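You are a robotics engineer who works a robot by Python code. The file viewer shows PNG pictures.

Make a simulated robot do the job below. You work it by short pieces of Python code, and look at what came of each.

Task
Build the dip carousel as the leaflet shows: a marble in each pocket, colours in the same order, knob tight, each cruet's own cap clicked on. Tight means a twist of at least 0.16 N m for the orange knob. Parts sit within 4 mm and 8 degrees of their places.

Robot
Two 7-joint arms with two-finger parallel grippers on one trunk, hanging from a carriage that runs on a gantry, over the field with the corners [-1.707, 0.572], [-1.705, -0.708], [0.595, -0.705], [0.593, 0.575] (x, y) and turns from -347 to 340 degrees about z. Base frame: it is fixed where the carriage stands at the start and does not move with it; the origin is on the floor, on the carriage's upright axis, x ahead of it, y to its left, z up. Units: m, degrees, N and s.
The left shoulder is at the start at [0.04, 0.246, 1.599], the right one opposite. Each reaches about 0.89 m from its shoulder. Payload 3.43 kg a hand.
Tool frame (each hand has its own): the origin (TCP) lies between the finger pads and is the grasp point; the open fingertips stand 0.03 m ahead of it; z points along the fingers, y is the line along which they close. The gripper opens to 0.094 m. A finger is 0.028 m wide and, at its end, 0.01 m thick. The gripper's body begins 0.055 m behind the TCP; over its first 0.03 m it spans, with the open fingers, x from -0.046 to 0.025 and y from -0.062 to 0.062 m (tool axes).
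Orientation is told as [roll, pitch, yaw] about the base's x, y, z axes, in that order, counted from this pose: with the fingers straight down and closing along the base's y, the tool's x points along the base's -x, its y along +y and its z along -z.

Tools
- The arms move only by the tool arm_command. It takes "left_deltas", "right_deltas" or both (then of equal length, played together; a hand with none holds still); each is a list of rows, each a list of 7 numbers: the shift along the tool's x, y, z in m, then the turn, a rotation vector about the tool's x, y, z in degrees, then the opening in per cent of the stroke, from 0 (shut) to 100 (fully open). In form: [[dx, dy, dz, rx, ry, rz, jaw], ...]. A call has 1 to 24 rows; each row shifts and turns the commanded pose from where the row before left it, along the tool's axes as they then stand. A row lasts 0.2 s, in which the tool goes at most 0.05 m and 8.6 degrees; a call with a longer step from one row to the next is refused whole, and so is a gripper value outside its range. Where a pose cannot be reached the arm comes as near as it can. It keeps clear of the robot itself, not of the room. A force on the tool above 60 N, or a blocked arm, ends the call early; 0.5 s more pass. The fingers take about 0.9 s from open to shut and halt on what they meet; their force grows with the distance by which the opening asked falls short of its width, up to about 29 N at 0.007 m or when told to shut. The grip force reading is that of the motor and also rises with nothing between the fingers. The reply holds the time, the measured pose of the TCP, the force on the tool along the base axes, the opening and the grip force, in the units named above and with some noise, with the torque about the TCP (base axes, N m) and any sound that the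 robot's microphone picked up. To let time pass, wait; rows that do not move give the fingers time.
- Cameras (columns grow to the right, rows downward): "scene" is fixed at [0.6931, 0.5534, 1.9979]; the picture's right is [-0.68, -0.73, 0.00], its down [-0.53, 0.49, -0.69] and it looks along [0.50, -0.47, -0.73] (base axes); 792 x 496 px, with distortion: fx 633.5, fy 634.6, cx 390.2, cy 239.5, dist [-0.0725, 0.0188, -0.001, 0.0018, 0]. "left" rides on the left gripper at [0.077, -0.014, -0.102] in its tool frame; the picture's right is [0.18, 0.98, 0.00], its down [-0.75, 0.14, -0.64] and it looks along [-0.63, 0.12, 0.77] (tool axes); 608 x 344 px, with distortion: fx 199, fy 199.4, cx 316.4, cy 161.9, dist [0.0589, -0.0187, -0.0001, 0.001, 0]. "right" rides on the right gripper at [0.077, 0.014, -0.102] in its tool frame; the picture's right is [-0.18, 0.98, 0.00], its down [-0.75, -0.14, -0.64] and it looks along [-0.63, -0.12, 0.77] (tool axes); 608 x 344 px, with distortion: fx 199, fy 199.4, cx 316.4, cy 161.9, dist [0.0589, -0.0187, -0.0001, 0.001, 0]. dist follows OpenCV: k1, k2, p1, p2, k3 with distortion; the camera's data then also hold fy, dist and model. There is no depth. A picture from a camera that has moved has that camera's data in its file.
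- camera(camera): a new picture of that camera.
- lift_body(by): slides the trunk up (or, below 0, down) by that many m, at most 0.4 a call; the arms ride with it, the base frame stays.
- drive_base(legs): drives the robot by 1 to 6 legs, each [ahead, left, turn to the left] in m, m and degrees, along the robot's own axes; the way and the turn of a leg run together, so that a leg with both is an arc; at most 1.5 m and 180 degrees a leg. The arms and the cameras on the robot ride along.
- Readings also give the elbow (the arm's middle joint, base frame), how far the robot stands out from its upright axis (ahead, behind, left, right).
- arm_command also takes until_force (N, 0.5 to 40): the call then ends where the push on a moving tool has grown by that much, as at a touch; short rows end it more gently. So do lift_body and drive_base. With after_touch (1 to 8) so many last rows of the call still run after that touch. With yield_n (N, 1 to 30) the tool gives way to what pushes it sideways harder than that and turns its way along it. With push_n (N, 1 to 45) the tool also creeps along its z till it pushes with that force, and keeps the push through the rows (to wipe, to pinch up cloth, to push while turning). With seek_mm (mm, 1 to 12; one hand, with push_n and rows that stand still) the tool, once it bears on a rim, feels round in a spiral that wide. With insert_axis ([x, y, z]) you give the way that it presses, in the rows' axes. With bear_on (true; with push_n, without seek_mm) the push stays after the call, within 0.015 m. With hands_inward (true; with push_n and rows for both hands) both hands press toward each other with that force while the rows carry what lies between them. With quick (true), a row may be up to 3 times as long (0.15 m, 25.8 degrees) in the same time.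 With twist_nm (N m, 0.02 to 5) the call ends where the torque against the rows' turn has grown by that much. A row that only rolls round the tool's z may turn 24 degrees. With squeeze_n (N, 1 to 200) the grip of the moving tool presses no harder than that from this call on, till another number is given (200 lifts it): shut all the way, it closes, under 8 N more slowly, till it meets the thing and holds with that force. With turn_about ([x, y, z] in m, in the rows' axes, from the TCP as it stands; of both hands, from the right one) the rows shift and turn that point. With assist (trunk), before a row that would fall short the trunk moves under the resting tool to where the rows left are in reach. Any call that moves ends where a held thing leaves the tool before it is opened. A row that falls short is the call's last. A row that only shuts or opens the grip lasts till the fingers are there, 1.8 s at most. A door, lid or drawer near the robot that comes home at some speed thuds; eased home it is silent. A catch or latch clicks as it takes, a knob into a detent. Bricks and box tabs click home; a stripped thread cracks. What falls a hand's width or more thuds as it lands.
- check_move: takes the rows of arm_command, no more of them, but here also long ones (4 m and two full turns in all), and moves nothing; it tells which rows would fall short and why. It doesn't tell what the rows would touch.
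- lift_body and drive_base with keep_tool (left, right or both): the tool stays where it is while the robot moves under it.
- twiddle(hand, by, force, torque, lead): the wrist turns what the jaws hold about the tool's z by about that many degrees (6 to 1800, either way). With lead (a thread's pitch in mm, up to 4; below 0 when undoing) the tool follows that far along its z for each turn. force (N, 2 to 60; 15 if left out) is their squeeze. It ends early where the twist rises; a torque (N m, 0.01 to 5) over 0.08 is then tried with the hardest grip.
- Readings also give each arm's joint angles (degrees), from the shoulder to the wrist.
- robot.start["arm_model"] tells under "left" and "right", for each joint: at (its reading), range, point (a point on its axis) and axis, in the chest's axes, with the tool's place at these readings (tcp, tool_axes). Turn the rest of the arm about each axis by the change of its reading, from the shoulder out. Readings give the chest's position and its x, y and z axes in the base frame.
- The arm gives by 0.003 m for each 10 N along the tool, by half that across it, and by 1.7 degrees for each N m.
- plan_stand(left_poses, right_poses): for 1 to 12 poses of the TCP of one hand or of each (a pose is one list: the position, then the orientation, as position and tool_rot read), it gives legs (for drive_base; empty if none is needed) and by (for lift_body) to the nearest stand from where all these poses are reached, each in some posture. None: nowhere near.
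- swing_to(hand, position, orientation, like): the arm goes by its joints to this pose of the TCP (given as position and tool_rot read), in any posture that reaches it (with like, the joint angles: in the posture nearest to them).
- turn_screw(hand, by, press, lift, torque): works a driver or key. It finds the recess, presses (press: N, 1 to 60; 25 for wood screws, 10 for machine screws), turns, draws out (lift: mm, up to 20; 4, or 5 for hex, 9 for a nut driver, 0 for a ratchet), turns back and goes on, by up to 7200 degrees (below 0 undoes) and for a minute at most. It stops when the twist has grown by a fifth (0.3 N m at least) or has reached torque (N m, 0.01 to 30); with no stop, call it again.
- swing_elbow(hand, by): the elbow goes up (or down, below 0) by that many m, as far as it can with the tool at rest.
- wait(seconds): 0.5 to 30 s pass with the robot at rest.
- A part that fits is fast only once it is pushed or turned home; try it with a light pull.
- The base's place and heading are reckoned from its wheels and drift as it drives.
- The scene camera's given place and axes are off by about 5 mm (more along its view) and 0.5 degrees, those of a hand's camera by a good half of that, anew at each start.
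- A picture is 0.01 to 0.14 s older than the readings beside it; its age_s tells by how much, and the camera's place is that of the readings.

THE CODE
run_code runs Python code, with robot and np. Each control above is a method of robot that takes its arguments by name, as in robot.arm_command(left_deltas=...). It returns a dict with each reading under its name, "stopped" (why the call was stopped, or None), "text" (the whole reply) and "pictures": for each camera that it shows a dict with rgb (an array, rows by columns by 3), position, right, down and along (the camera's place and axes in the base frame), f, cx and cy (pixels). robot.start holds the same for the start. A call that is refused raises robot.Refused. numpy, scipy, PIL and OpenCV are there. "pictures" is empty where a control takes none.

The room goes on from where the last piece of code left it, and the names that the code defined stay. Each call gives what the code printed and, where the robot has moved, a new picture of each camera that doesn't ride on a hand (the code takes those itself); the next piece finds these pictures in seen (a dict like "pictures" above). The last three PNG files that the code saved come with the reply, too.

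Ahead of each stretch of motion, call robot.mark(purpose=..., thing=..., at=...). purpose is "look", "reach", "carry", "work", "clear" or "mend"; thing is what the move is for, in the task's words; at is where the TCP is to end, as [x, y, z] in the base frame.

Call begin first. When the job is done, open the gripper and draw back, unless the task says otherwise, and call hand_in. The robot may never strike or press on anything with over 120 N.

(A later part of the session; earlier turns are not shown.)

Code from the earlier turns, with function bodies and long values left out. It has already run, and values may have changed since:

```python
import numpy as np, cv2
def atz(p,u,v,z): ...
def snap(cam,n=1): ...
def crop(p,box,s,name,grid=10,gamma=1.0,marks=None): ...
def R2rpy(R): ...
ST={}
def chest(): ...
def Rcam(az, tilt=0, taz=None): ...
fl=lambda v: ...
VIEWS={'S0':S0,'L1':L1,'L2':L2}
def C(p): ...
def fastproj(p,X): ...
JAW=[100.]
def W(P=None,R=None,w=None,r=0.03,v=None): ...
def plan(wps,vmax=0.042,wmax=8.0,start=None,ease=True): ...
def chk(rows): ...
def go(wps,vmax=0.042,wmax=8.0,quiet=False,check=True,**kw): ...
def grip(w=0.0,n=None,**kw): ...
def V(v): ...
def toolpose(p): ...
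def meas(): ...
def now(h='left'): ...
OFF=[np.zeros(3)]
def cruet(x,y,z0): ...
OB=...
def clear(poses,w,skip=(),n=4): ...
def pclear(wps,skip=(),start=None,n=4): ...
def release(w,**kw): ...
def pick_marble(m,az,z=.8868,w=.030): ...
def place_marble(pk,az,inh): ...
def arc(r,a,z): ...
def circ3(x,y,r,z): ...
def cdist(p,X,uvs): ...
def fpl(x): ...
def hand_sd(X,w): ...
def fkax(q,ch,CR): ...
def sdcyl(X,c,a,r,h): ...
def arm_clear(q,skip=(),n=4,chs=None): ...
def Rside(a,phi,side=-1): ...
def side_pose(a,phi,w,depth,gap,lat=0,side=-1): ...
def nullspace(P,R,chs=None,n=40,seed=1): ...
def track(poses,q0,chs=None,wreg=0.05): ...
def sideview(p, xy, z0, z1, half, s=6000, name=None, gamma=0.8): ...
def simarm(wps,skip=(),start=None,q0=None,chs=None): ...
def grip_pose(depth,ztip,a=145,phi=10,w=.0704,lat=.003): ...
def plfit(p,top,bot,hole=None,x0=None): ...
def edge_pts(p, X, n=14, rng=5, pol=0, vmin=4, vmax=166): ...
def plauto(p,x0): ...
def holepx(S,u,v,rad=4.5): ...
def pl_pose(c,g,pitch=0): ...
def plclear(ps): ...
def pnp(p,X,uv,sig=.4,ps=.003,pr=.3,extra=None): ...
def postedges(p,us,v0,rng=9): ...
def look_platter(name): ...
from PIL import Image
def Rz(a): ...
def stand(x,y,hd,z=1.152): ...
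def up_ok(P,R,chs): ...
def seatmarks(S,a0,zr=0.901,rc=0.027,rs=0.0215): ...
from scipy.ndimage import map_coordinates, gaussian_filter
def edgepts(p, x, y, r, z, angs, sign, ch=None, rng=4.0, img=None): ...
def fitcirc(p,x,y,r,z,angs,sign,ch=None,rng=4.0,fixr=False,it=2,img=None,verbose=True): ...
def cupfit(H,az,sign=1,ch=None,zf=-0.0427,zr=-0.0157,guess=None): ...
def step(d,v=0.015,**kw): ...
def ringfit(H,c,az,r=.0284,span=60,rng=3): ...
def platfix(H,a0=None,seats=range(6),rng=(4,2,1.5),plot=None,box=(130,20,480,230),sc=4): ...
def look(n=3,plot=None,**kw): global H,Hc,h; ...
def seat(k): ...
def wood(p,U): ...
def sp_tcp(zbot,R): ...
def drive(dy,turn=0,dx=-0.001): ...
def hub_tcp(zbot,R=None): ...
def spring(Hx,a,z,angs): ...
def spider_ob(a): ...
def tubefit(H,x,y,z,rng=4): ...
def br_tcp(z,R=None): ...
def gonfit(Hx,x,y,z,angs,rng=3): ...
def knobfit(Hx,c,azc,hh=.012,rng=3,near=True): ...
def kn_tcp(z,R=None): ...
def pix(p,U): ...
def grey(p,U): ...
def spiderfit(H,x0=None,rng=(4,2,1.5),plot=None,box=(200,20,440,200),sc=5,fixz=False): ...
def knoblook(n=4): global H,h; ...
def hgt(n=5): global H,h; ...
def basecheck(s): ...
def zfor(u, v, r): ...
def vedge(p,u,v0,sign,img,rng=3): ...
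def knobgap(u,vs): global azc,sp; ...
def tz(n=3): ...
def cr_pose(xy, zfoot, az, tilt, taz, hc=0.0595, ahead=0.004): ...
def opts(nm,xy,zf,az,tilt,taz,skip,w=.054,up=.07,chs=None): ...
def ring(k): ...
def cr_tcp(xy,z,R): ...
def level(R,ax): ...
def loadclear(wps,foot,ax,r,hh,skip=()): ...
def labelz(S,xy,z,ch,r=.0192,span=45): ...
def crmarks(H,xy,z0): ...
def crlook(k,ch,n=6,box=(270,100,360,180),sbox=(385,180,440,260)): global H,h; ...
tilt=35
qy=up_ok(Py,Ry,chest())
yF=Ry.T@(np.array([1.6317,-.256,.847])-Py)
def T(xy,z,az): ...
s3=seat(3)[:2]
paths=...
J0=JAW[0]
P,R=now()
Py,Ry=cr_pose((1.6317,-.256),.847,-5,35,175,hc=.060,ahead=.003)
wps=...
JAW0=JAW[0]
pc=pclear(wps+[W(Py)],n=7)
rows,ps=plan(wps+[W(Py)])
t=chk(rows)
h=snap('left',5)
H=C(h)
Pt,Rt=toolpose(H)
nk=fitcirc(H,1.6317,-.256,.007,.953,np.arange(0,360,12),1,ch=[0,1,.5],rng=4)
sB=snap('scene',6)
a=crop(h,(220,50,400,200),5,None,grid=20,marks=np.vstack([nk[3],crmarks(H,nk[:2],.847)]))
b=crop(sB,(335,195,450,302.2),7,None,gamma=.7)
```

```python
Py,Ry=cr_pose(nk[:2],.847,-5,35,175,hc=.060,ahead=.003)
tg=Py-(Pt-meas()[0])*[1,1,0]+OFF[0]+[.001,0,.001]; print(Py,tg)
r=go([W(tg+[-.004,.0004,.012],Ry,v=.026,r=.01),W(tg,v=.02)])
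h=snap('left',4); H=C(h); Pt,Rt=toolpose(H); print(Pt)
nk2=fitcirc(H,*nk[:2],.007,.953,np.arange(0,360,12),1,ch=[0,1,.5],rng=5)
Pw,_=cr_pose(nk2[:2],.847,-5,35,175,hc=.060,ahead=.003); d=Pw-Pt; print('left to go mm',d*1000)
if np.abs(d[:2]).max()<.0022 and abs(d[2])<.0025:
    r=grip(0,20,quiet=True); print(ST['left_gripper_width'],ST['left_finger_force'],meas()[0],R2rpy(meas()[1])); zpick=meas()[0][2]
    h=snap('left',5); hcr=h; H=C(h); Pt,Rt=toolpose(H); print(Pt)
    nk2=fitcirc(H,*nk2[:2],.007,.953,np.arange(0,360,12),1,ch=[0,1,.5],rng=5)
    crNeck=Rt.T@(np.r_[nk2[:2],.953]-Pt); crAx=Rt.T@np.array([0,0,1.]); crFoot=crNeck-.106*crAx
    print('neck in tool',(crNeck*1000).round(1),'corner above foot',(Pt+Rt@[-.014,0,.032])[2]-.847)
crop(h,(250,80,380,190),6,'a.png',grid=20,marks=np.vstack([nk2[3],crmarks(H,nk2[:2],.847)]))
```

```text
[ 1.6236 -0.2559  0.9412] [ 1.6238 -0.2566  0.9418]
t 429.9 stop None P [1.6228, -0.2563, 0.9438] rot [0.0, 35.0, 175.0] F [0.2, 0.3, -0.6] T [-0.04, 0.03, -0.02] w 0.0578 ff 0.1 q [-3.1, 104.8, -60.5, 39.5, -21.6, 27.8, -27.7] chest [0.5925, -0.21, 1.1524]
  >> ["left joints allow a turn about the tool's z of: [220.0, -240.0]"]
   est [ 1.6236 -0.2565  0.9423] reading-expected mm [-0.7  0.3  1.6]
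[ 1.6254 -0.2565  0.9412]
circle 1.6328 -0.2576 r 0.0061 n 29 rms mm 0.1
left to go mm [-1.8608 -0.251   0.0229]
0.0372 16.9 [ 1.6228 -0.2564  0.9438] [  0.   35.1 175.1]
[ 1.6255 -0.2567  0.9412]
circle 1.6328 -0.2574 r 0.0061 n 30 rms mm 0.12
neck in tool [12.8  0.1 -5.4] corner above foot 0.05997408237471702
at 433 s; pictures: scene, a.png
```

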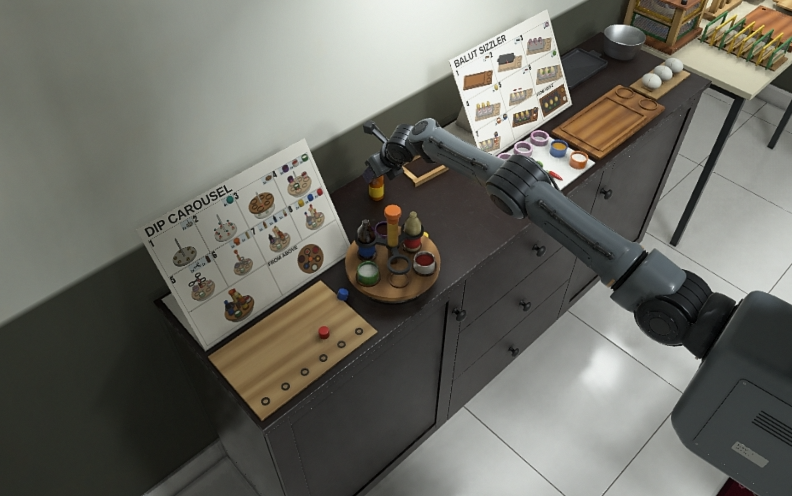

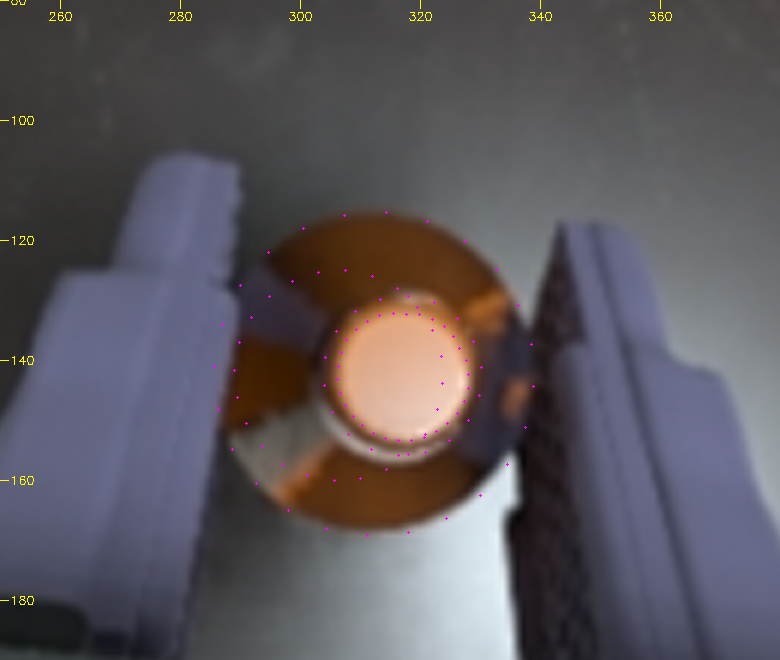

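```python
P,R=now(); f0=P+R@crFoot; R0l=level(R,crAx); tg=(ring(1)[:2]+seat(3)[:2])/2; print(f0,tg)
def T(xy,z,daz,r=.04,v=None): R_=Rz(daz)@R0l; return W(cr_tcp(xy,z,R_),R_,r=r,v=v)
cands={'behind':[T(f0[:2]+[-.006,.003],.90,-1),T((1.535,-.13),1.0,-15),T((1.50,-.015),1.0,-28),T((1.39,-.008),.99,-33),T(tg,.982,-32,r=.012),T(tg,.961,-32,v=.013)],
'over':[T(f0[:2]+[-.006,.003],.90,-1),T((1.52,-.13),1.025,-15),T((1.455,-.035),1.03,-28),T((1.38,-.035),1.0,-33),T(tg,.982,-32,r=.012),T(tg,.961,-32,v=.013)]}
for k,w_ in cands.items():
    full=w_+[T(tg,.897,-32)]
    print(k,pclear(w_,skip=('cr_yel',),n=3),loadclear(w_,crFoot,crAx,.019,.106,skip=('cr_yel',))); tr=simarm(full,skip=('cr_yel',)); print([(t[0].round(0).astype(int).tolist(),round(t[1])) for t in tr[::5]])
    rows,ps=plan(full,vmax=.034); print(len(rows),chk(rows))
```

```text
[ 1.6309 -0.2569  0.8484] [ 1.3503 -0.0737]
behind [(0.0213, 'knob', 'tip', 44), (0.0302, 'brass', 'tip', 45), (0.0337, 'post', 'tip', 45)] ([(0.007, 'spider', 67), (0.0252, 'knob', 65), (0.0265, 'cr_blue', 38), (0.0313, 'brass', 65)], 68)
arm (0.1063, 'knob', 'j6', 4) max err 0.1 end q [   5.  138. -130.  102.   56.   14.  -43.]
[([-2, 106, -62, 41, -22, 28, -28], 0), ([20, 125, -83, 61, -15, 30, -33], 0), ([31, 139, -96, 70, -6, 38, -45], 0), ([38, 146, -112, 71, 11, 48, -54], 0), ([8, 146, -131, 95, 57, 27, -37], 0), ([5, 139, -130, 102, 57, 15, -42], 0)]
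20 every row is in reach
over [(0.0212, 'knob', 'tip', 41), (0.0302, 'brass', 'tip', 43), (0.0337, 'post', 'tip', 43)] ([(0.007, 'spider', 63), (0.0192, 'cr_blue', 46), (0.0246, 'knob', 60), (0.0306, 'brass', 60)], 64)
arm (0.1089, 'cr_red', 'j6', 0) max err 0.1 end q [   5.  138. -130.  102.   56.   14.  -43.]
[([-2, 107, -62, 41, -22, 28, -28], 0), ([19, 126, -82, 63, -16, 30, -33], 0), ([28, 143, -92, 74, -9, 37, -43], 0), ([20, 146, -124, 78, 44, 39, -32], 0), ([3, 145, -130, 100, 59, 21, -38], 0)]
20 every row is in reach
at 433 s; pictures: scene
```

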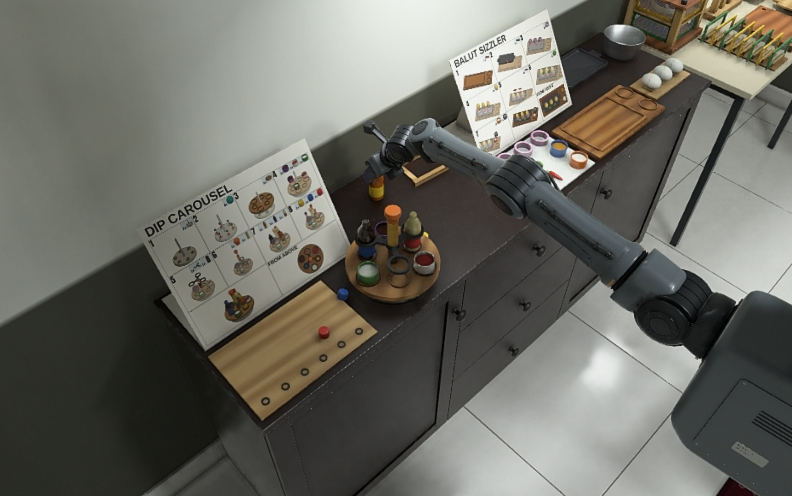

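```python
wps=[T(f0[:2]+[-.006,.003],.90,-1),T((1.535,-.13),1.003,-15),T((1.498,-.018),1.005,-28),T((1.39,-.012),.993,-33),T(tg,.983,-32,r=.012,v=.026),T(tg,.961,-32,v=.012)]
robot.mark(purpose='carry',thing='orange cruet with the yellow label',at=fl(T(tg,.897,-32)['P']))
r=go(wps,vmax=.032)
d,zz=crlook(1,[0,1,.5],sbox=(372,205,427,285))
crop(h,(180,20,450,200),5,'a.png',grid=20)
```

```text
t 437.1 stop None P [1.3444, -0.0709, 1.0568] rot [-0.1, 34.8, 143.1] F [-0.6, -0.5, -1.2] T [0.02, -0.03, -0.01] w 0.0372 ff 16.8 q [-2.5, 140.7, -132.4, 99.5, 66.1, 17.4, -34.9] chest [0.5924, -0.21, 1.1523]
  >> ["left joints allow a turn about the tool's z of: [140.0, -210.0]"]
   est [ 1.3445 -0.0697  1.0556] reading-expected mm [ 0.3 -1.7  1.2]
foot [ 1.3508 -0.0735  0.9609] axis [ 0.0066 -0.0024  1.    ] neck moved mm [ 0.2 -0.4]
spider [ 1.4059 -0.1044  0.9513 30.397 ] n 50 med mm 0.21
ring-foot mm [ 0.9 -0.1] by near edge [3.  0.7] foot above ring 0.0096
at 437 s; pictures: scene, b.png, a.png
```

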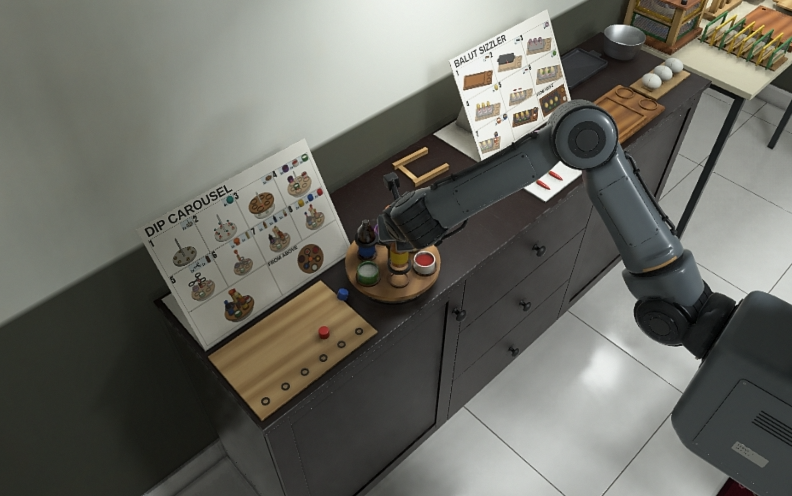

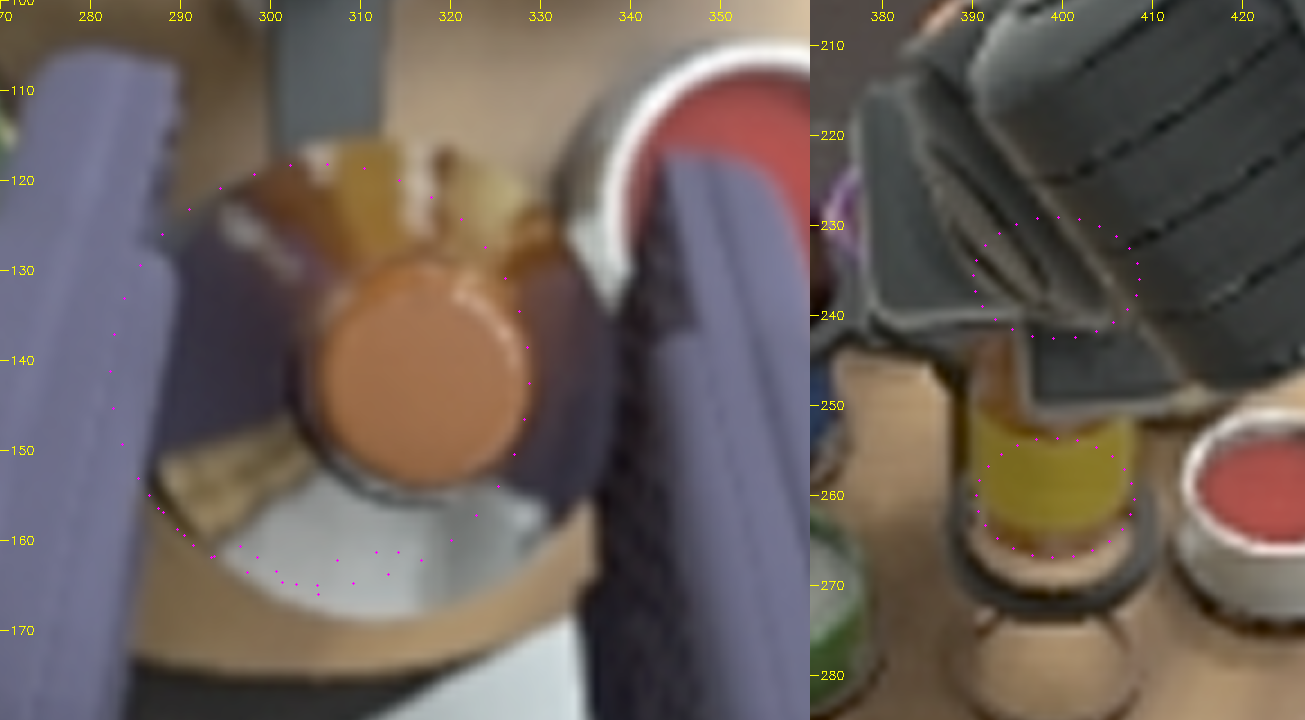

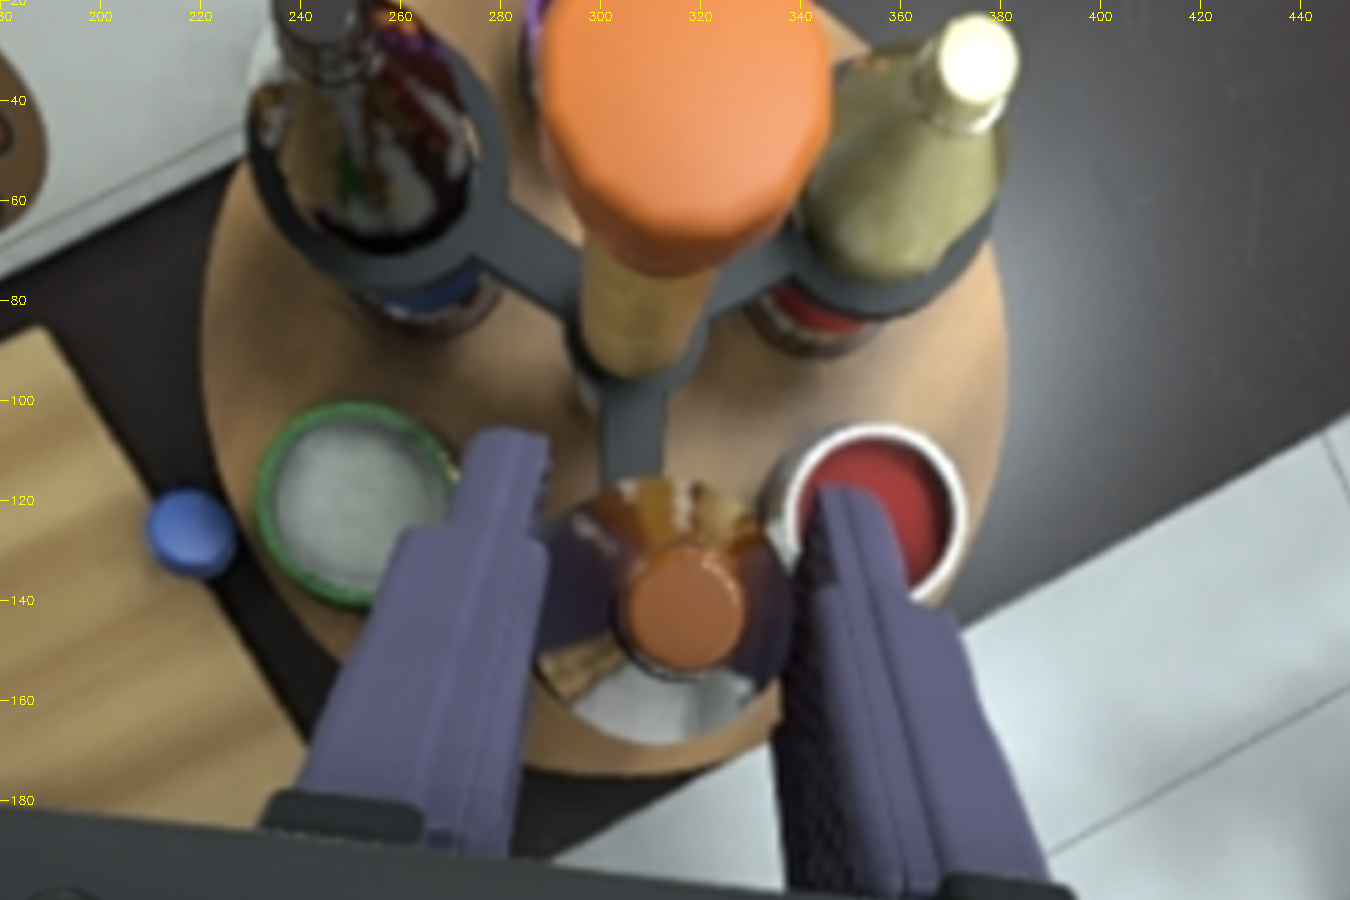

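```python
Pt,Rt=toolpose(H); ft=Pt+Rt@crFoot
pr=fitcirc(H,1.4055,-.104,.110,.8955,np.r_[np.arange(25,110,3),np.arange(-140,-80,3),np.arange(135,160,3)],1,ch=[1,0,-1],rng=3)
hb=fitcirc(H,1.4055,-.104,.016,.9513-.003,np.r_[np.arange(70,122,6),np.arange(180,232,6)],-1,ch=[1,0,0],rng=2.5,fixr=True)
sb=fitcirc(H,1.4055,-.104,.012,.9513,np.arange(90,215,8),1,ch=[1,0,-1],rng=2.5,fixr=True)
# spoke centre line
img=h['rgb'].astype(float)[...,0]; cs=[]
for v in(103,106,109,112):
    s=np.arange(294,320,.05); g=np.gradient(map_coordinates(gaussian_filter(img,.5),[np.full(len(s),v),s],order=3)); ul=s[np.argmin(g[:200])]; ur=s[250+np.argmax(g[250:])]
    cs.append((atz(H,ul,v,.9513)+atz(H,ur,v,.9513-.003))/2)
cs=np.mean(cs,0); print('spoke pt',cs)
for nm,c in(('spider',(1.4059,-.1044)),('rim',pr[:2]),('hub',hb[:2]),('sleeve',sb[:2])):
    c=np.array(c); a=np.degrees(np.arctan2(*(cs[:2]-c)[::-1])); rc=c+.0622*np.array([np.cos(np.radians(150.8)),np.sin(np.radians(150.8))]); print(nm,c.round(4),'spoke az',round(a,1),'ring-foot',((rc-ft[:2])*1000).round(1))
```

```text
circle 1.4059 -0.1045 r 0.1101 n 52 rms mm 0.55
circle 1.4052 -0.1052 r 0.016 n 18 rms mm 0.76
circle 1.4063 -0.1051 r 0.012 n 16 rms mm 0.13
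spoke pt [ 1.3851 -0.0926  0.9498]
spider [ 1.4059 -0.1044] spoke az 150.4 ring-foot [ 0.8 -0.6]
rim [ 1.4059 -0.1045] spoke az 150.2 ring-foot [ 0.7 -0.7]
hub [ 1.4052 -0.1052] spoke az 147.8 ring-foot [ 0.  -1.4]
sleeve [ 1.4063 -0.1051] spoke az 149.5 ring-foot [ 1.2 -1.3]
at 437 s; pictures: none, as the robot has not moved
```

```python
P,R=now(); dz=meas()[0][2]-(zpick+.05); print('to go',dz); e=np.array([.0005,-.0004,0])
r=go([W(P+e+[0,0,-.004],v=.003,r=.0005),W(P+e+[0,0,-.016],v=.0035,r=0),W(P+e+[0,0,-dz+.007],v=.005,r=0),W(P+e+[0,0,-dz-.002],v=.003)],check=False,until_force=4.5)
print('foot z',.847+meas()[0][2]-zpick)
d,zz=crlook(1,[0,1,.5],sbox=(372,215,427,295))
```

```text
to go 0.06299999999999994
t 441.1 stop stopped in row 17 (left hand): the force on the tool changed by as much as was asked; the commanded pose now lies on the row's line, as far along as the tool got P [1.3436, -0.0717, 0.9923] rot [-0.1, 34.8, 143.2] F [-0.7, -0.1, 0.4] T [0.0, -0.01, 0.0] w 0.0372 ff 16.4 q [-0.5, 134.7, -131.1, 101.3, 62.7, 11.1, -40.2] chest [0.5925, -0.2099, 1.1523]
  >> ["left joints allow a turn about the tool's z of: [140.0, -220.0]", "stopped in row 17 (left hand): the force on the tool changed by as much as was asked; the commanded pose now lies on the row's line, as far along as the tool got"]
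   est [ 1.3439 -0.0717  0.9919] reading-expected mm [-1.1 -1.6  1.3]
foot z 0.8955
foot [ 1.3502 -0.0751  0.8979] axis [ 0.0035 -0.0027  1.    ] neck moved mm [ 0.  -0.3]
spider [ 1.4057 -0.1051  0.9523 30.3374] n 69 med mm 0.25
ring-foot mm [1.4 0.8] by near edge [0.8 0.3] foot above ring -0.0544
at 441 s; pictures: scene, b.png
```

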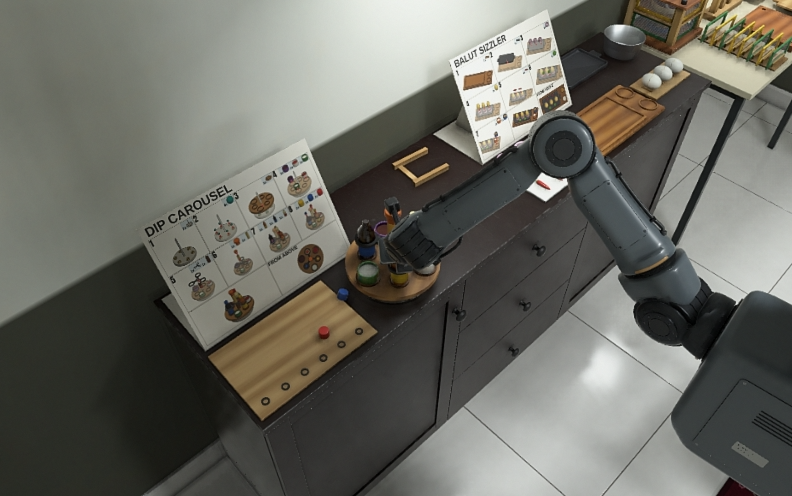

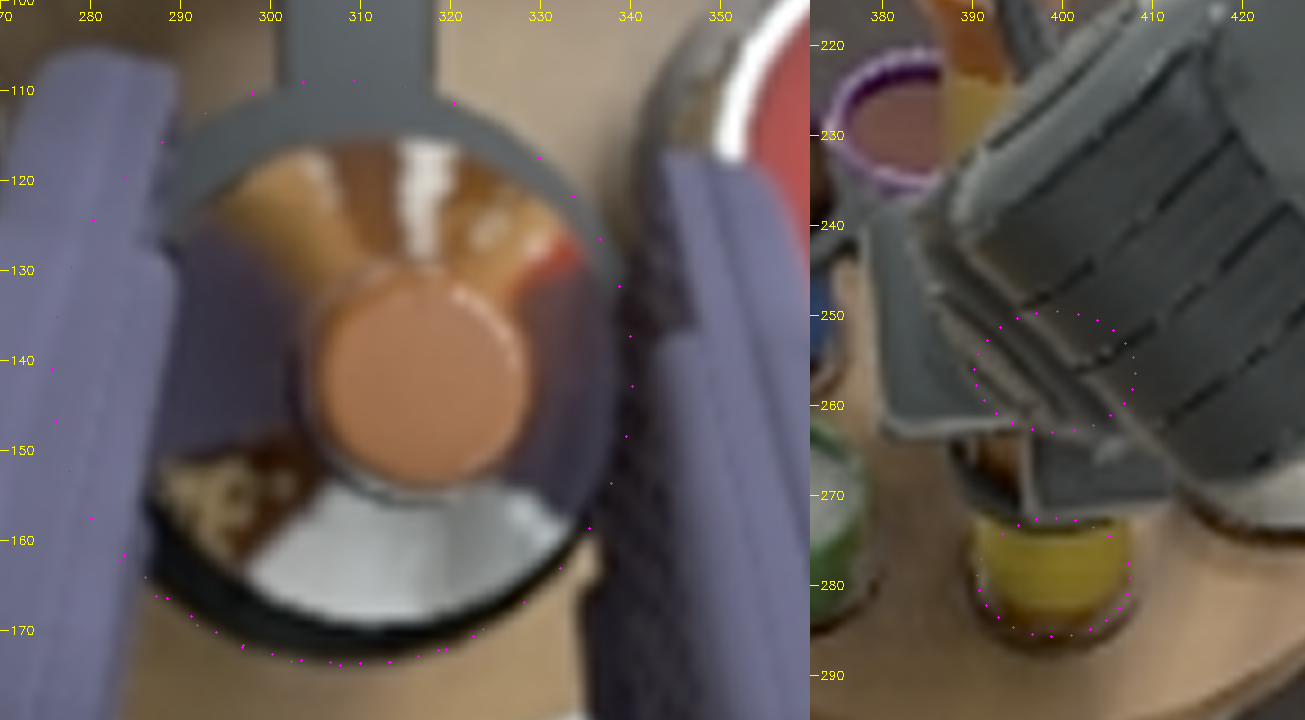

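```python
OB['cr_yel']=cruet(*seat(3)[:2],.897)
def cap_pose(xy,zb,az,tilt=0,taz=0,hc=.002):
    R=Rcam(az,tilt,taz); tip=np.array([xy[0],xy[1],zb+hc+.014*np.sin(np.radians(tilt))]); return tip-.032*R[:,2],R
P,R=now(); JAW0=JAW[0]; JAW[0]=.052/.00094
for az,tilt,taz in((-20,0,0),(20,8,200)):
    Pc,Rc_=cap_pose((1.3766,.1258),.853,az,tilt,taz)
    wps=[W(P+[0,.003,.055],Rcam(-35,24,145),w=.052,r=.025),W((1.36,.02,1.04),Rcam((az-35)/2,8,170),.048,r=.05),W(Pc+[0,-.004,.075],Rc_,.044,r=.025),W(Pc+[0,0,.032],v=.026)]
    pc=pclear(wps+[W(Pc)],n=6); print(pc); tr=simarm(wps+[W(Pc)]); print([(t[0].round(0).astype(int).tolist(),round(t[1])) for t in tr[::3]]); rows,ps=plan(wps+[W(Pc)]); t=chk(rows); print(len(rows),t)
JAW[0]=JAW0
```

```text
[(0.0048, 'cr_yel', 'tip', 0), (0.0101, 'redcap', 'tip', 25), (0.0105, 'spider', 'tip', 0), (0.0303, 'brass', 'tip', 0), (0.0365, 'post', 'tip', 0), (0.0378, 'knob', 'tip', 3)]
arm (0.1433, 'cr_yel', 'j5', 14) max err 0.0 end q [  47.  124. -146.   57.    6.   56.  -48.]
[([-3, 136, -130, 101, 62, 14, -37], 0), ([-6, 136, -131, 90, 59, 31, -25], 0), ([3, 129, -138, 75, 55, 42, -19], 0), ([24, 126, -146, 63, 43, 53, -23], 0), ([41, 125, -146, 58, 16, 58, -41], 0)]
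11 every row is in reach
[(0.0048, 'cr_yel', 'tip', 0), (0.0096, 'redcap', 'tip', 27), (0.0106, 'spider', 'tip', 0), (0.0303, 'brass', 'tip', 0), (0.0365, 'post', 'tip', 0), (0.038, 'knob', 'tip', 3)]
arm (0.1391, 'cr_yel', 'j6', 16) max err 0.0 end q [  37.  125. -146.   67.   18.   41.   -1.]
[([-3, 136, -130, 101, 62, 14, -37], 0), ([-7, 138, -129, 94, 59, 28, -23], 0), ([-2, 135, -132, 85, 53, 37, -8], 0), ([8, 130, -138, 76, 46, 42, 3], 0), ([22, 127, -146, 68, 37, 44, 11], 0), ([36, 125, -146, 67, 20, 42, 1], 0)]
13 every row is in reach
at 441 s; pictures: scene
```

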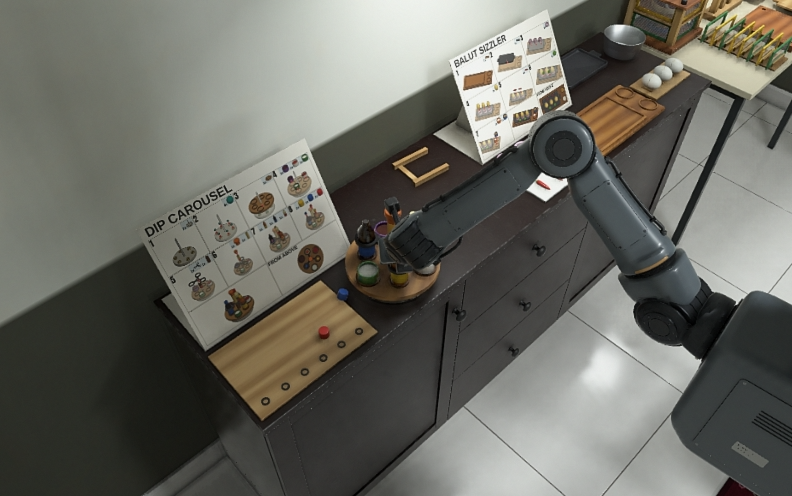

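```python
Pc,Rc_=cap_pose((1.3766,.1258),.853,-20)
robot.mark(purpose='clear',thing='orange cruet with the yellow label',at=fl(now()[0]+[0,0,.06]))
r=release(.052,quiet=True)
P,R=now()
wps=[W(P+[.001,.001,.062],Rcam(-35,24,145),w=.052,r=.018),W((1.36,.02,1.05),Rcam(-27,8,170),.048,r=.05),W(Pc+[0,-.004,.075],Rc_,.044,r=.025),W(Pc+[0,0,.032],v=.026)]
rows,ps=plan(wps,.012,4); print([clear([p],.052,skip=('spider',),n=1)[0][:3] for p in ps[2:14]])
robot.mark(purpose='reach',thing='red cap',at=fl(Pc))
r=go(wps,vmax=.038)
h=snap('left',5); VIEWS['L43']=h; H=C(h); Pt,Rt=toolpose(H); print(Pt)
sB=snap('scene',6)
a=crop(h,(250,60,380,170),7,None,grid=20,marks=fastproj(H,np.vstack([circ3(1.3766,.1258,.0115,.853)[::40],circ3(1.3766,.1258,.0115,.870)[::40]]))); b=crop(sB,(335,195,450,305),7,None,gamma=.7)
Image.fromarray(np.hstack([a,b[:a.shape[0]]])).save('a.png')
```

```text
[(0.0102, 'cr_yel', 'tip'), (0.0154, 'cr_yel', 'tip'), (0.0186, 'cr_yel', 'tip'), (0.016, 'cr_yel', 'tip'), (0.0141, 'cr_yel', 'tip'), (0.0145, 'cr_yel', 'tip'), (0.0154, 'cr_yel', 'tip'), (0.019, 'cr_yel', 'tip'), (0.0267, 'cr_yel', 'tip'), (0.0367, 'cr_yel', 'tip'), (0.0463, 'cr_yel', 'tip'), (0.0544, 'cr_yel', 'tip')]
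t 445.0 stop None P [1.377, 0.1268, 0.9187] rot [0.3, 0.2, 159.7] F [0.5, -0.4, 0.1] T [0.01, -0.02, -0.03] w 0.0441 ff 0.1 q [42.2, 124.9, -147.8, 56.4, 17.9, 57.9, -40.0] chest [0.5925, -0.2099, 1.1525]
  >> ["left joints allow a turn about the tool's z of: [130.0, -300.0]"]
   est [1.3768 0.1261 0.9188] reading-expected mm [ 0.7  1.  -0.7]
[1.3784 0.1266 0.9166]
at 445 s; pictures: scene, a.png
```

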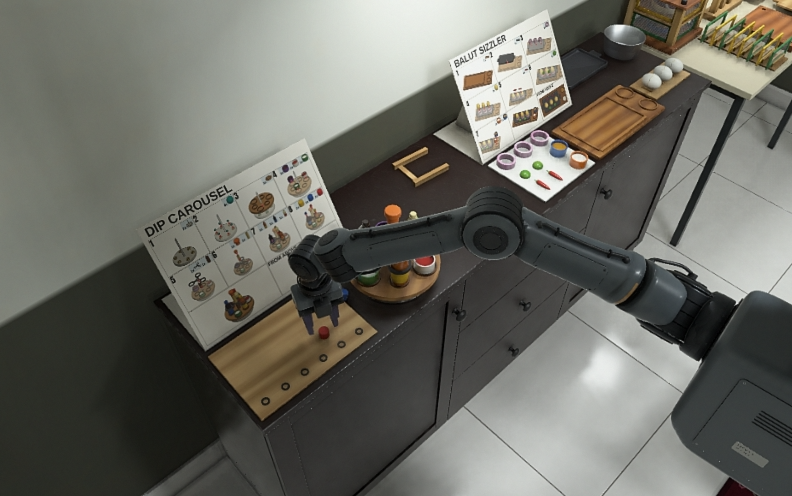

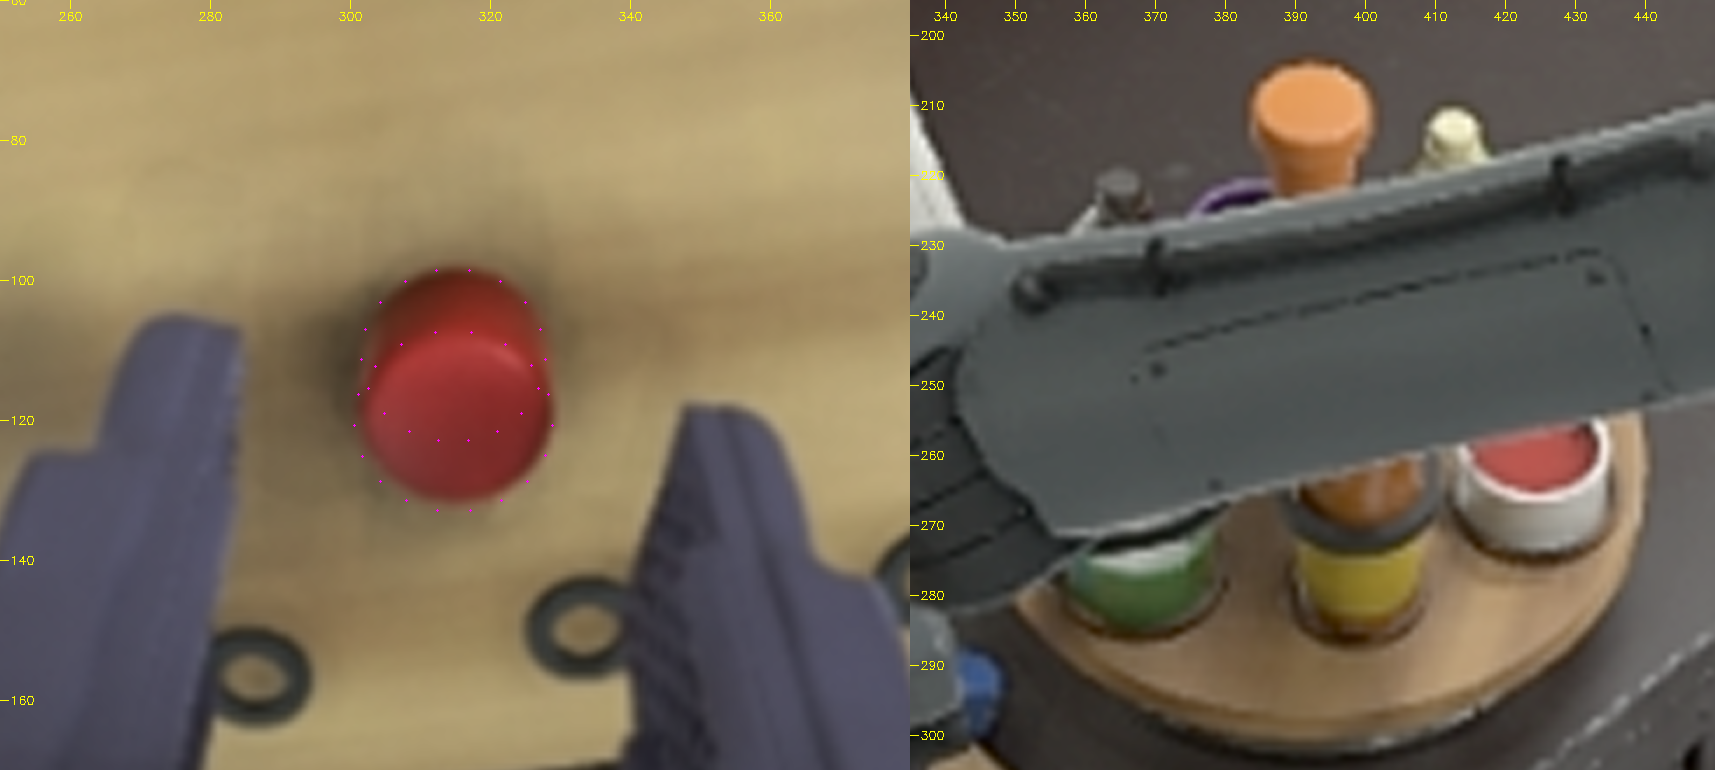

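```python
def capfit(H,xy,zb,ch,r=.0114,hh=.0148,rng=3,span=75,verbose=True):
    Pt,Rt=toolpose(H); cam=H['position']; azc=np.degrees(np.arctan2(cam[1]-xy[1],cam[0]-xy[0]))
    f=fitcirc(H,*xy,r,zb,np.arange(azc-span,azc+span+1,6),1,ch=ch,rng=rng,fixr=True,verbose=False)
    t=fitcirc(H,*xy,r,zb+hh,np.arange(azc+180-span,azc+181+span,6),1,ch=ch,rng=rng,fixr=True,verbose=False)
    if verbose: print('cap foot',np.round(f[:2],4),'top',np.round(t[:2],4))
    return np.array(f[:2]),np.array(t[:2]),np.vstack([f[3],t[3]])
RED=[1,-1,0]
fitcirc(H,1.3766,.1258,.0115,.853,np.arange(-100,61,6),1,ch=RED); fitcirc(H,1.3766,.1258,.0115,.868,np.arange(80,241,6),1,ch=RED)
f,t,E=capfit(H,(1.3766,.1258),.853,RED); xy=(f+t)/2
P,R=now(); tg=P+np.r_[(xy-Pt[:2])*.8,0]; tg[2]=P[2]+(0.8885-meas()[0][2])
r=go([W(tg,Rc_,v=.016)])
h=snap('left',3); H=C(h); Pt,Rt=toolpose(H); f,t,E=capfit(H,xy,.853,RED,rng=5); off=Rt.T@(np.r_[f,.853]-Pt); print('foot in tool',(off*1000).round(1))
assert np.abs(off[:2]).max()<.004
r=grip(0,200,quiet=True); print(ST['left_gripper_width'],ST['left_finger_force'],meas()[0],R2rpy(meas()[1])); zpick=meas()[0][2]
h=snap('left',5); hcap=h; H=C(h); Pt,Rt=toolpose(H); f,t,E=capfit(H,f,.853,RED,rng=4,span=50)
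cpFoot=Rt.T@(np.r_[(f+t)/2,.853]-Pt); cpAx=Rt.T@np.array([0,0,1.]); print(Pt,'foot in tool',(cpFoot*1000).round(1))
crop(h,(275,85,355,165),9,'a.png',grid=10,marks=E)
```

```text
circle 1.3768 0.1251 r 0.0109 n 27 rms mm 0.14
circle 1.3759 0.1257 r 0.0107 n 27 rms mm 0.11
cap foot [1.3762 0.1252] top [1.3766 0.1255]
t 445.9 stop None P [1.377, 0.1262, 0.8894] rot [0.3, 0.3, 159.7] F [0.1, 0.1, -0.1] T [-0.02, -0.01, 0.0] w 0.0441 ff 0.1 q [46.7, 124.1, -147.9, 56.6, 10.4, 55.9, -45.8] chest [0.5925, -0.21, 1.1525]
  >> ["left joints allow a turn about the tool's z of: [120.0, -300.0]"]
   est [1.3758 0.1254 0.8887] reading-expected mm [2.1 1.1 0.4]
cap foot [1.3759 0.1257] top [1.3756 0.1259]
foot in tool [-1.3  0.4 33.5]
0.0221 29.1 [1.377  0.1263 0.8895] [  0.2  -0.1 159.8]
cap foot [1.376  0.1275] top [1.3756 0.1279]
[1.3771 0.1271 0.8872] foot in tool [-1.4 -0.3 34.2]
at 447 s; pictures: scene, a.png
```

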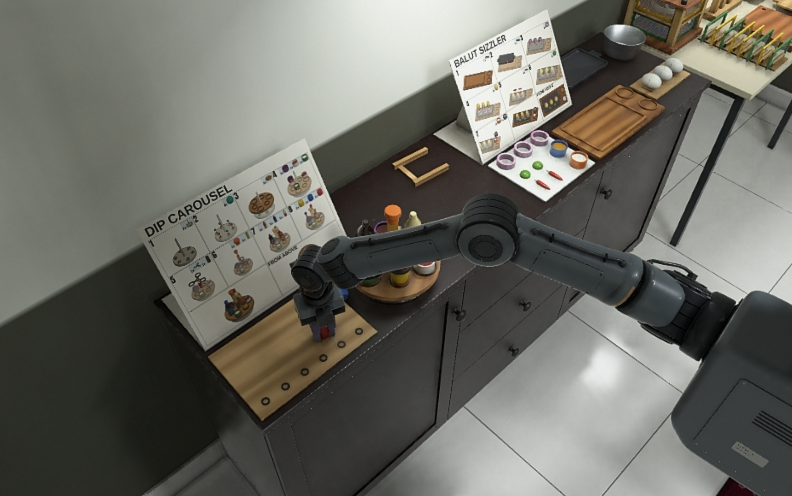

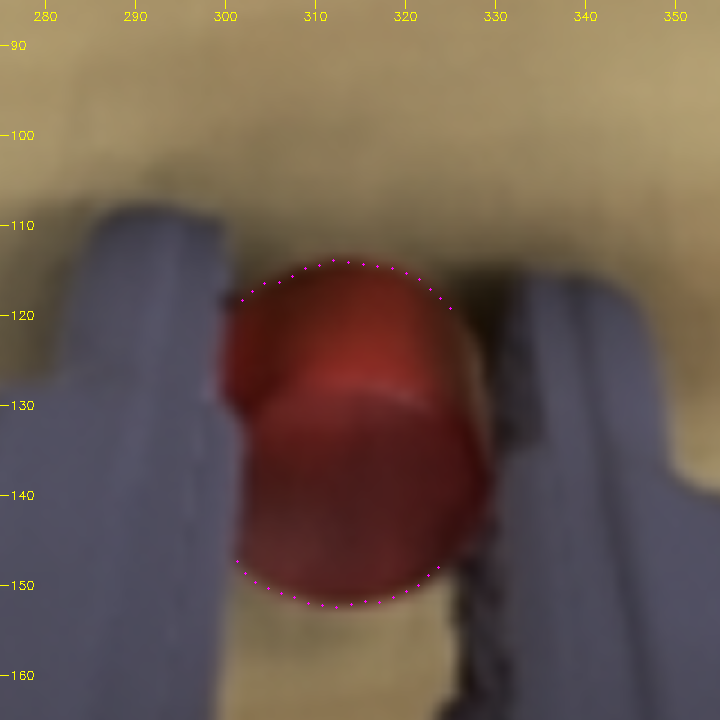

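```python
def cp_tcp(xy,z,R): return np.array([xy[0],xy[1],z])-R@cpFoot
nxy=(ring(2)[:2]+seat(5)[:2])/2; Rp=level(Rcam(-70),cpAx)
P,R=now()
wps=[W(P+[0,-.003,.05],r=.04),W((1.388,.01,1.10),Rcam(-45),r=.06),W((1.40,-.10,1.115),Rcam(-62),r=.04),W(cp_tcp(nxy+[0,-.004],1.068,Rp),Rp,r=.014),W(cp_tcp(nxy,1.019,Rp),v=.018)]
pc=pclear(wps,skip=('redcap',)); print(pc,loadclear(wps,cpFoot,cpAx,.0115,.016,skip=('redcap',))); tr=simarm(wps,skip=('redcap',))
rows,ps=plan(wps+[W(cp_tcp(nxy,.99,Rp))],vmax=.038); t=chk(rows); print(len(rows),t)
assert 'every row' in t and pc[0][0]>.01
robot.mark(purpose='carry',thing='red cap',at=fl(cp_tcp(nxy,.995,Rp)))
r=go(wps,vmax=.038)
h=snap('left',6); H=C(h); Pt,Rt=toolpose(H); ft=Pt+Rt@cpFoot; print('cap foot',ft,'axis',Rt@cpAx)
sp=spiderfit(H)
crop(h,(270,50,360,165),9,'a.png',grid=10,marks=fastproj(H,np.vstack([circ3(*nxy,.0068,sp[2]+.050)[::40],circ3(*nxy,.0078,sp[2]+.042)[::40],circ3(*nxy,.0265,sp[2])[::30]])))
```

```text
[(0.0141, 'cr_red', 'tip', 38), (0.0234, 'knob', 'tip', 32), (0.0351, 'brass', 'tip', 38), (0.0386, 'post', 'finger', 38)] ([(0.012, 'cr_red', 56), (0.0213, 'knob', 49), (0.0372, 'post', 47), (0.0389, 'brass', 56)], 57)
arm (0.1542, 'knob', 'j6', 20) max err 0.0 end q [ -9. 139. -99.  78.  30.  59. -56.]
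16 every row is in reach
t 450.5 stop None P [1.4059, -0.1676, 1.0524] rot [0.3, -0.1, 110.1] F [-1.0, -0.2, -0.2] T [-0.02, 0.01, 0.0] w 0.0221 ff 28.7 q [-7.0, 139.7, -96.6, 78.9, 22.8, 60.0, -60.8] chest [0.5924, -0.2099, 1.1523]
  >> ["left joints allow a turn about the tool's z of: [150.0, -300.0]"]
   est [ 1.4056 -0.1678  1.0528] reading-expected mm [ 0.9  0.2 -1.2]
cap foot [ 1.406  -0.166   1.0173] axis [0.0041 0.0004 1.    ]
spider [ 1.4036 -0.1029  0.95   30.733 ] n 90 med mm 0.14
at 450 s; pictures: scene, a.png
```

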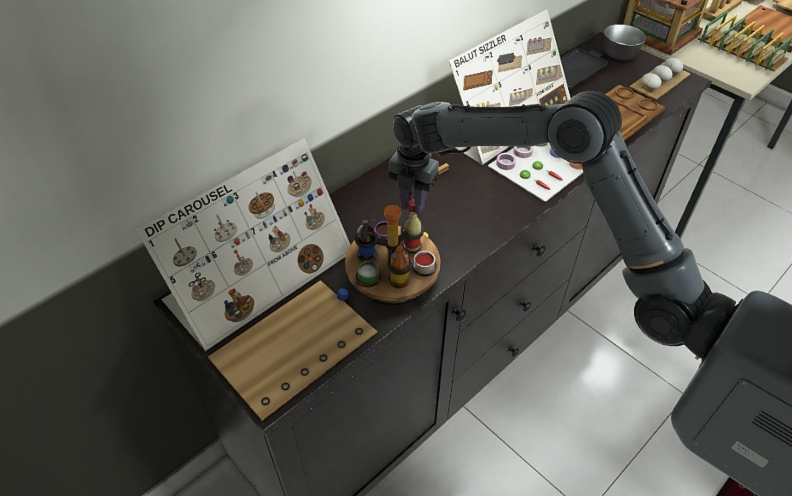

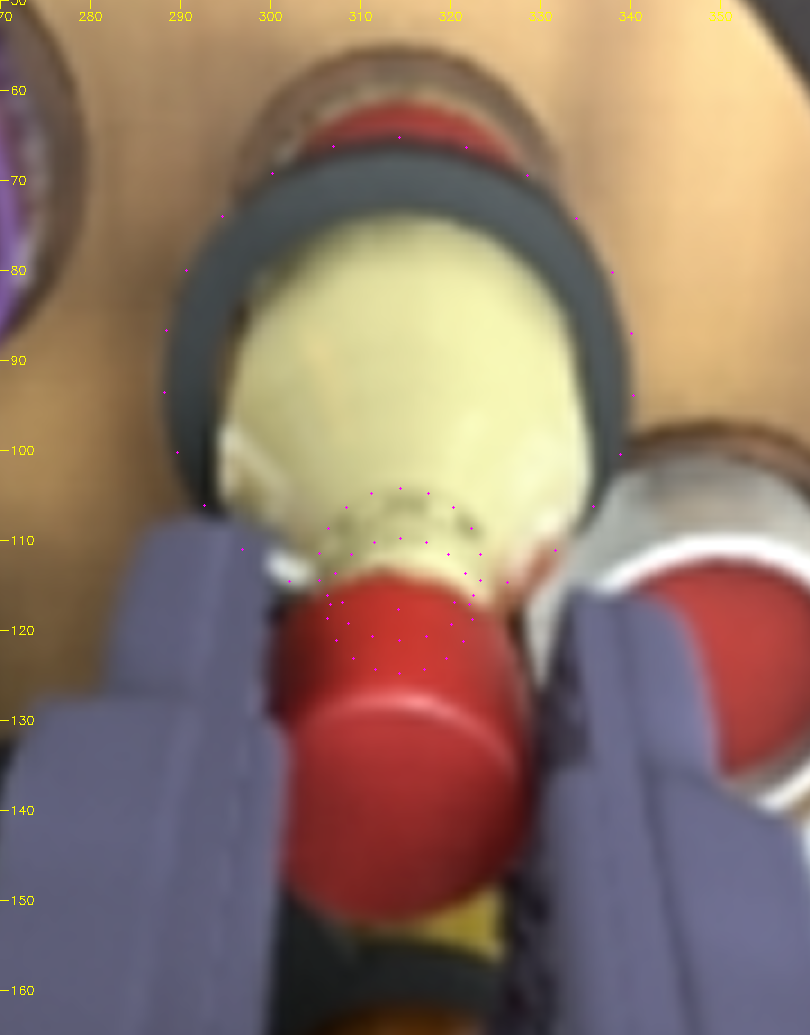

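```python
lum=h['rgb'].astype(float).mean(2)
nb=fitcirc(H,1.404,-.1654,.0081,sp[2]+.042,np.arange(-130,-9,8),-1,ch=[0,0,1],rng=2,fixr=True)
cy=fitcirc(H,1.404,-.1654,.019,sp[2]+.021,np.r_[np.arange(5,30,5),np.arange(-168,-140,5)],1,ch=[0,1,0],rng=2.5)
tgt=np.array([1.4040,-.1654])*.5+.5*np.array(nb[:2]); e=np.r_[tgt-ft[:2],0]; print(e*1000)
e*=.9
P,R=now(); z0=meas()[0][2]; gap=ft[2]-(sp[2]+.050); print('gap',gap)
def extra(r): return [l for l in r['text'].split('\n') if not l.startswith(('left_','right_','chest','trunk','robot x','stands','t:','left joints'))]
r=go([W(P+e+[0,0,-gap+.006],v=.005,r=.001),W(P+e+[0,0,-gap-.014],v=.003)],check=False,until_force=4.5); print(extra(r))
def caplook(n=4):
    global h,H,sp
    h=snap('left',n); H=C(h); Pt,Rt=toolpose(H); ft=Pt+Rt@cpFoot; sp=spiderfit(H); print('cap foot',ft,'below neck top mm',round((sp[2]+.050-ft[2])*1000,1)); return ft
ft=caplook(); print('sunk by readings',z0-meas()[0][2]-gap)
a=crop(hcap,(275,60,355,165),7,None,grid=10); b=crop(h,(275,60,355,165),7,None,grid=10); Image.fromarray(np.hstack([a,b])).save('a.png')
```

```text
circle 1.4042 -0.1666 r 0.0081 n 15 rms mm 0.63
circle 1.4047 -0.1671 r 0.0193 n 11 rms mm 0.09
[-1.8895  0.0527  0.    ]
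gap 0.017302814409096756
t 452.7 stop stopped in row 9 (left hand): the force on the tool changed by as much as was asked; the commanded pose now lies on the row's line, as far along as the tool got P [1.4049, -0.1677, 1.0327] rot [0.3, 0.0, 110.1] F [0.0, -0.5, 0.7] T [-0.02, -0.01, 0.0] w 0.0221 ff 29.2 q [-7.9, 138.3, -96.4, 80.4, 22.6, 57.0, -61.3] chest [0.5926, -0.21, 1.1522]
  >> ["left joints allow a turn about the tool's z of: [140.0, -300.0]", 'heard: snap', "stopped in row 9 (left hand): the force on the tool changed by as much as was asked; the commanded pose now lies on the row's line, as far along as the tool got"]
   est [ 1.4052 -0.1677  1.0323] reading-expected mm [ 1.3  0.  10.8]
['heard: snap', "stopped in row 9 (left hand): the force on the tool changed by as much as was asked; the commanded pose now lies on the row's line, as far along as the tool got"]
spider [ 1.4051 -0.1019  0.9506 30.2733] n 74 med mm 0.19
cap foot [ 1.4054 -0.1649  0.996 ] below neck top mm 4.6
sunk by readings 0.0023971855909032946
at 453 s; pictures: scene, a.png
```

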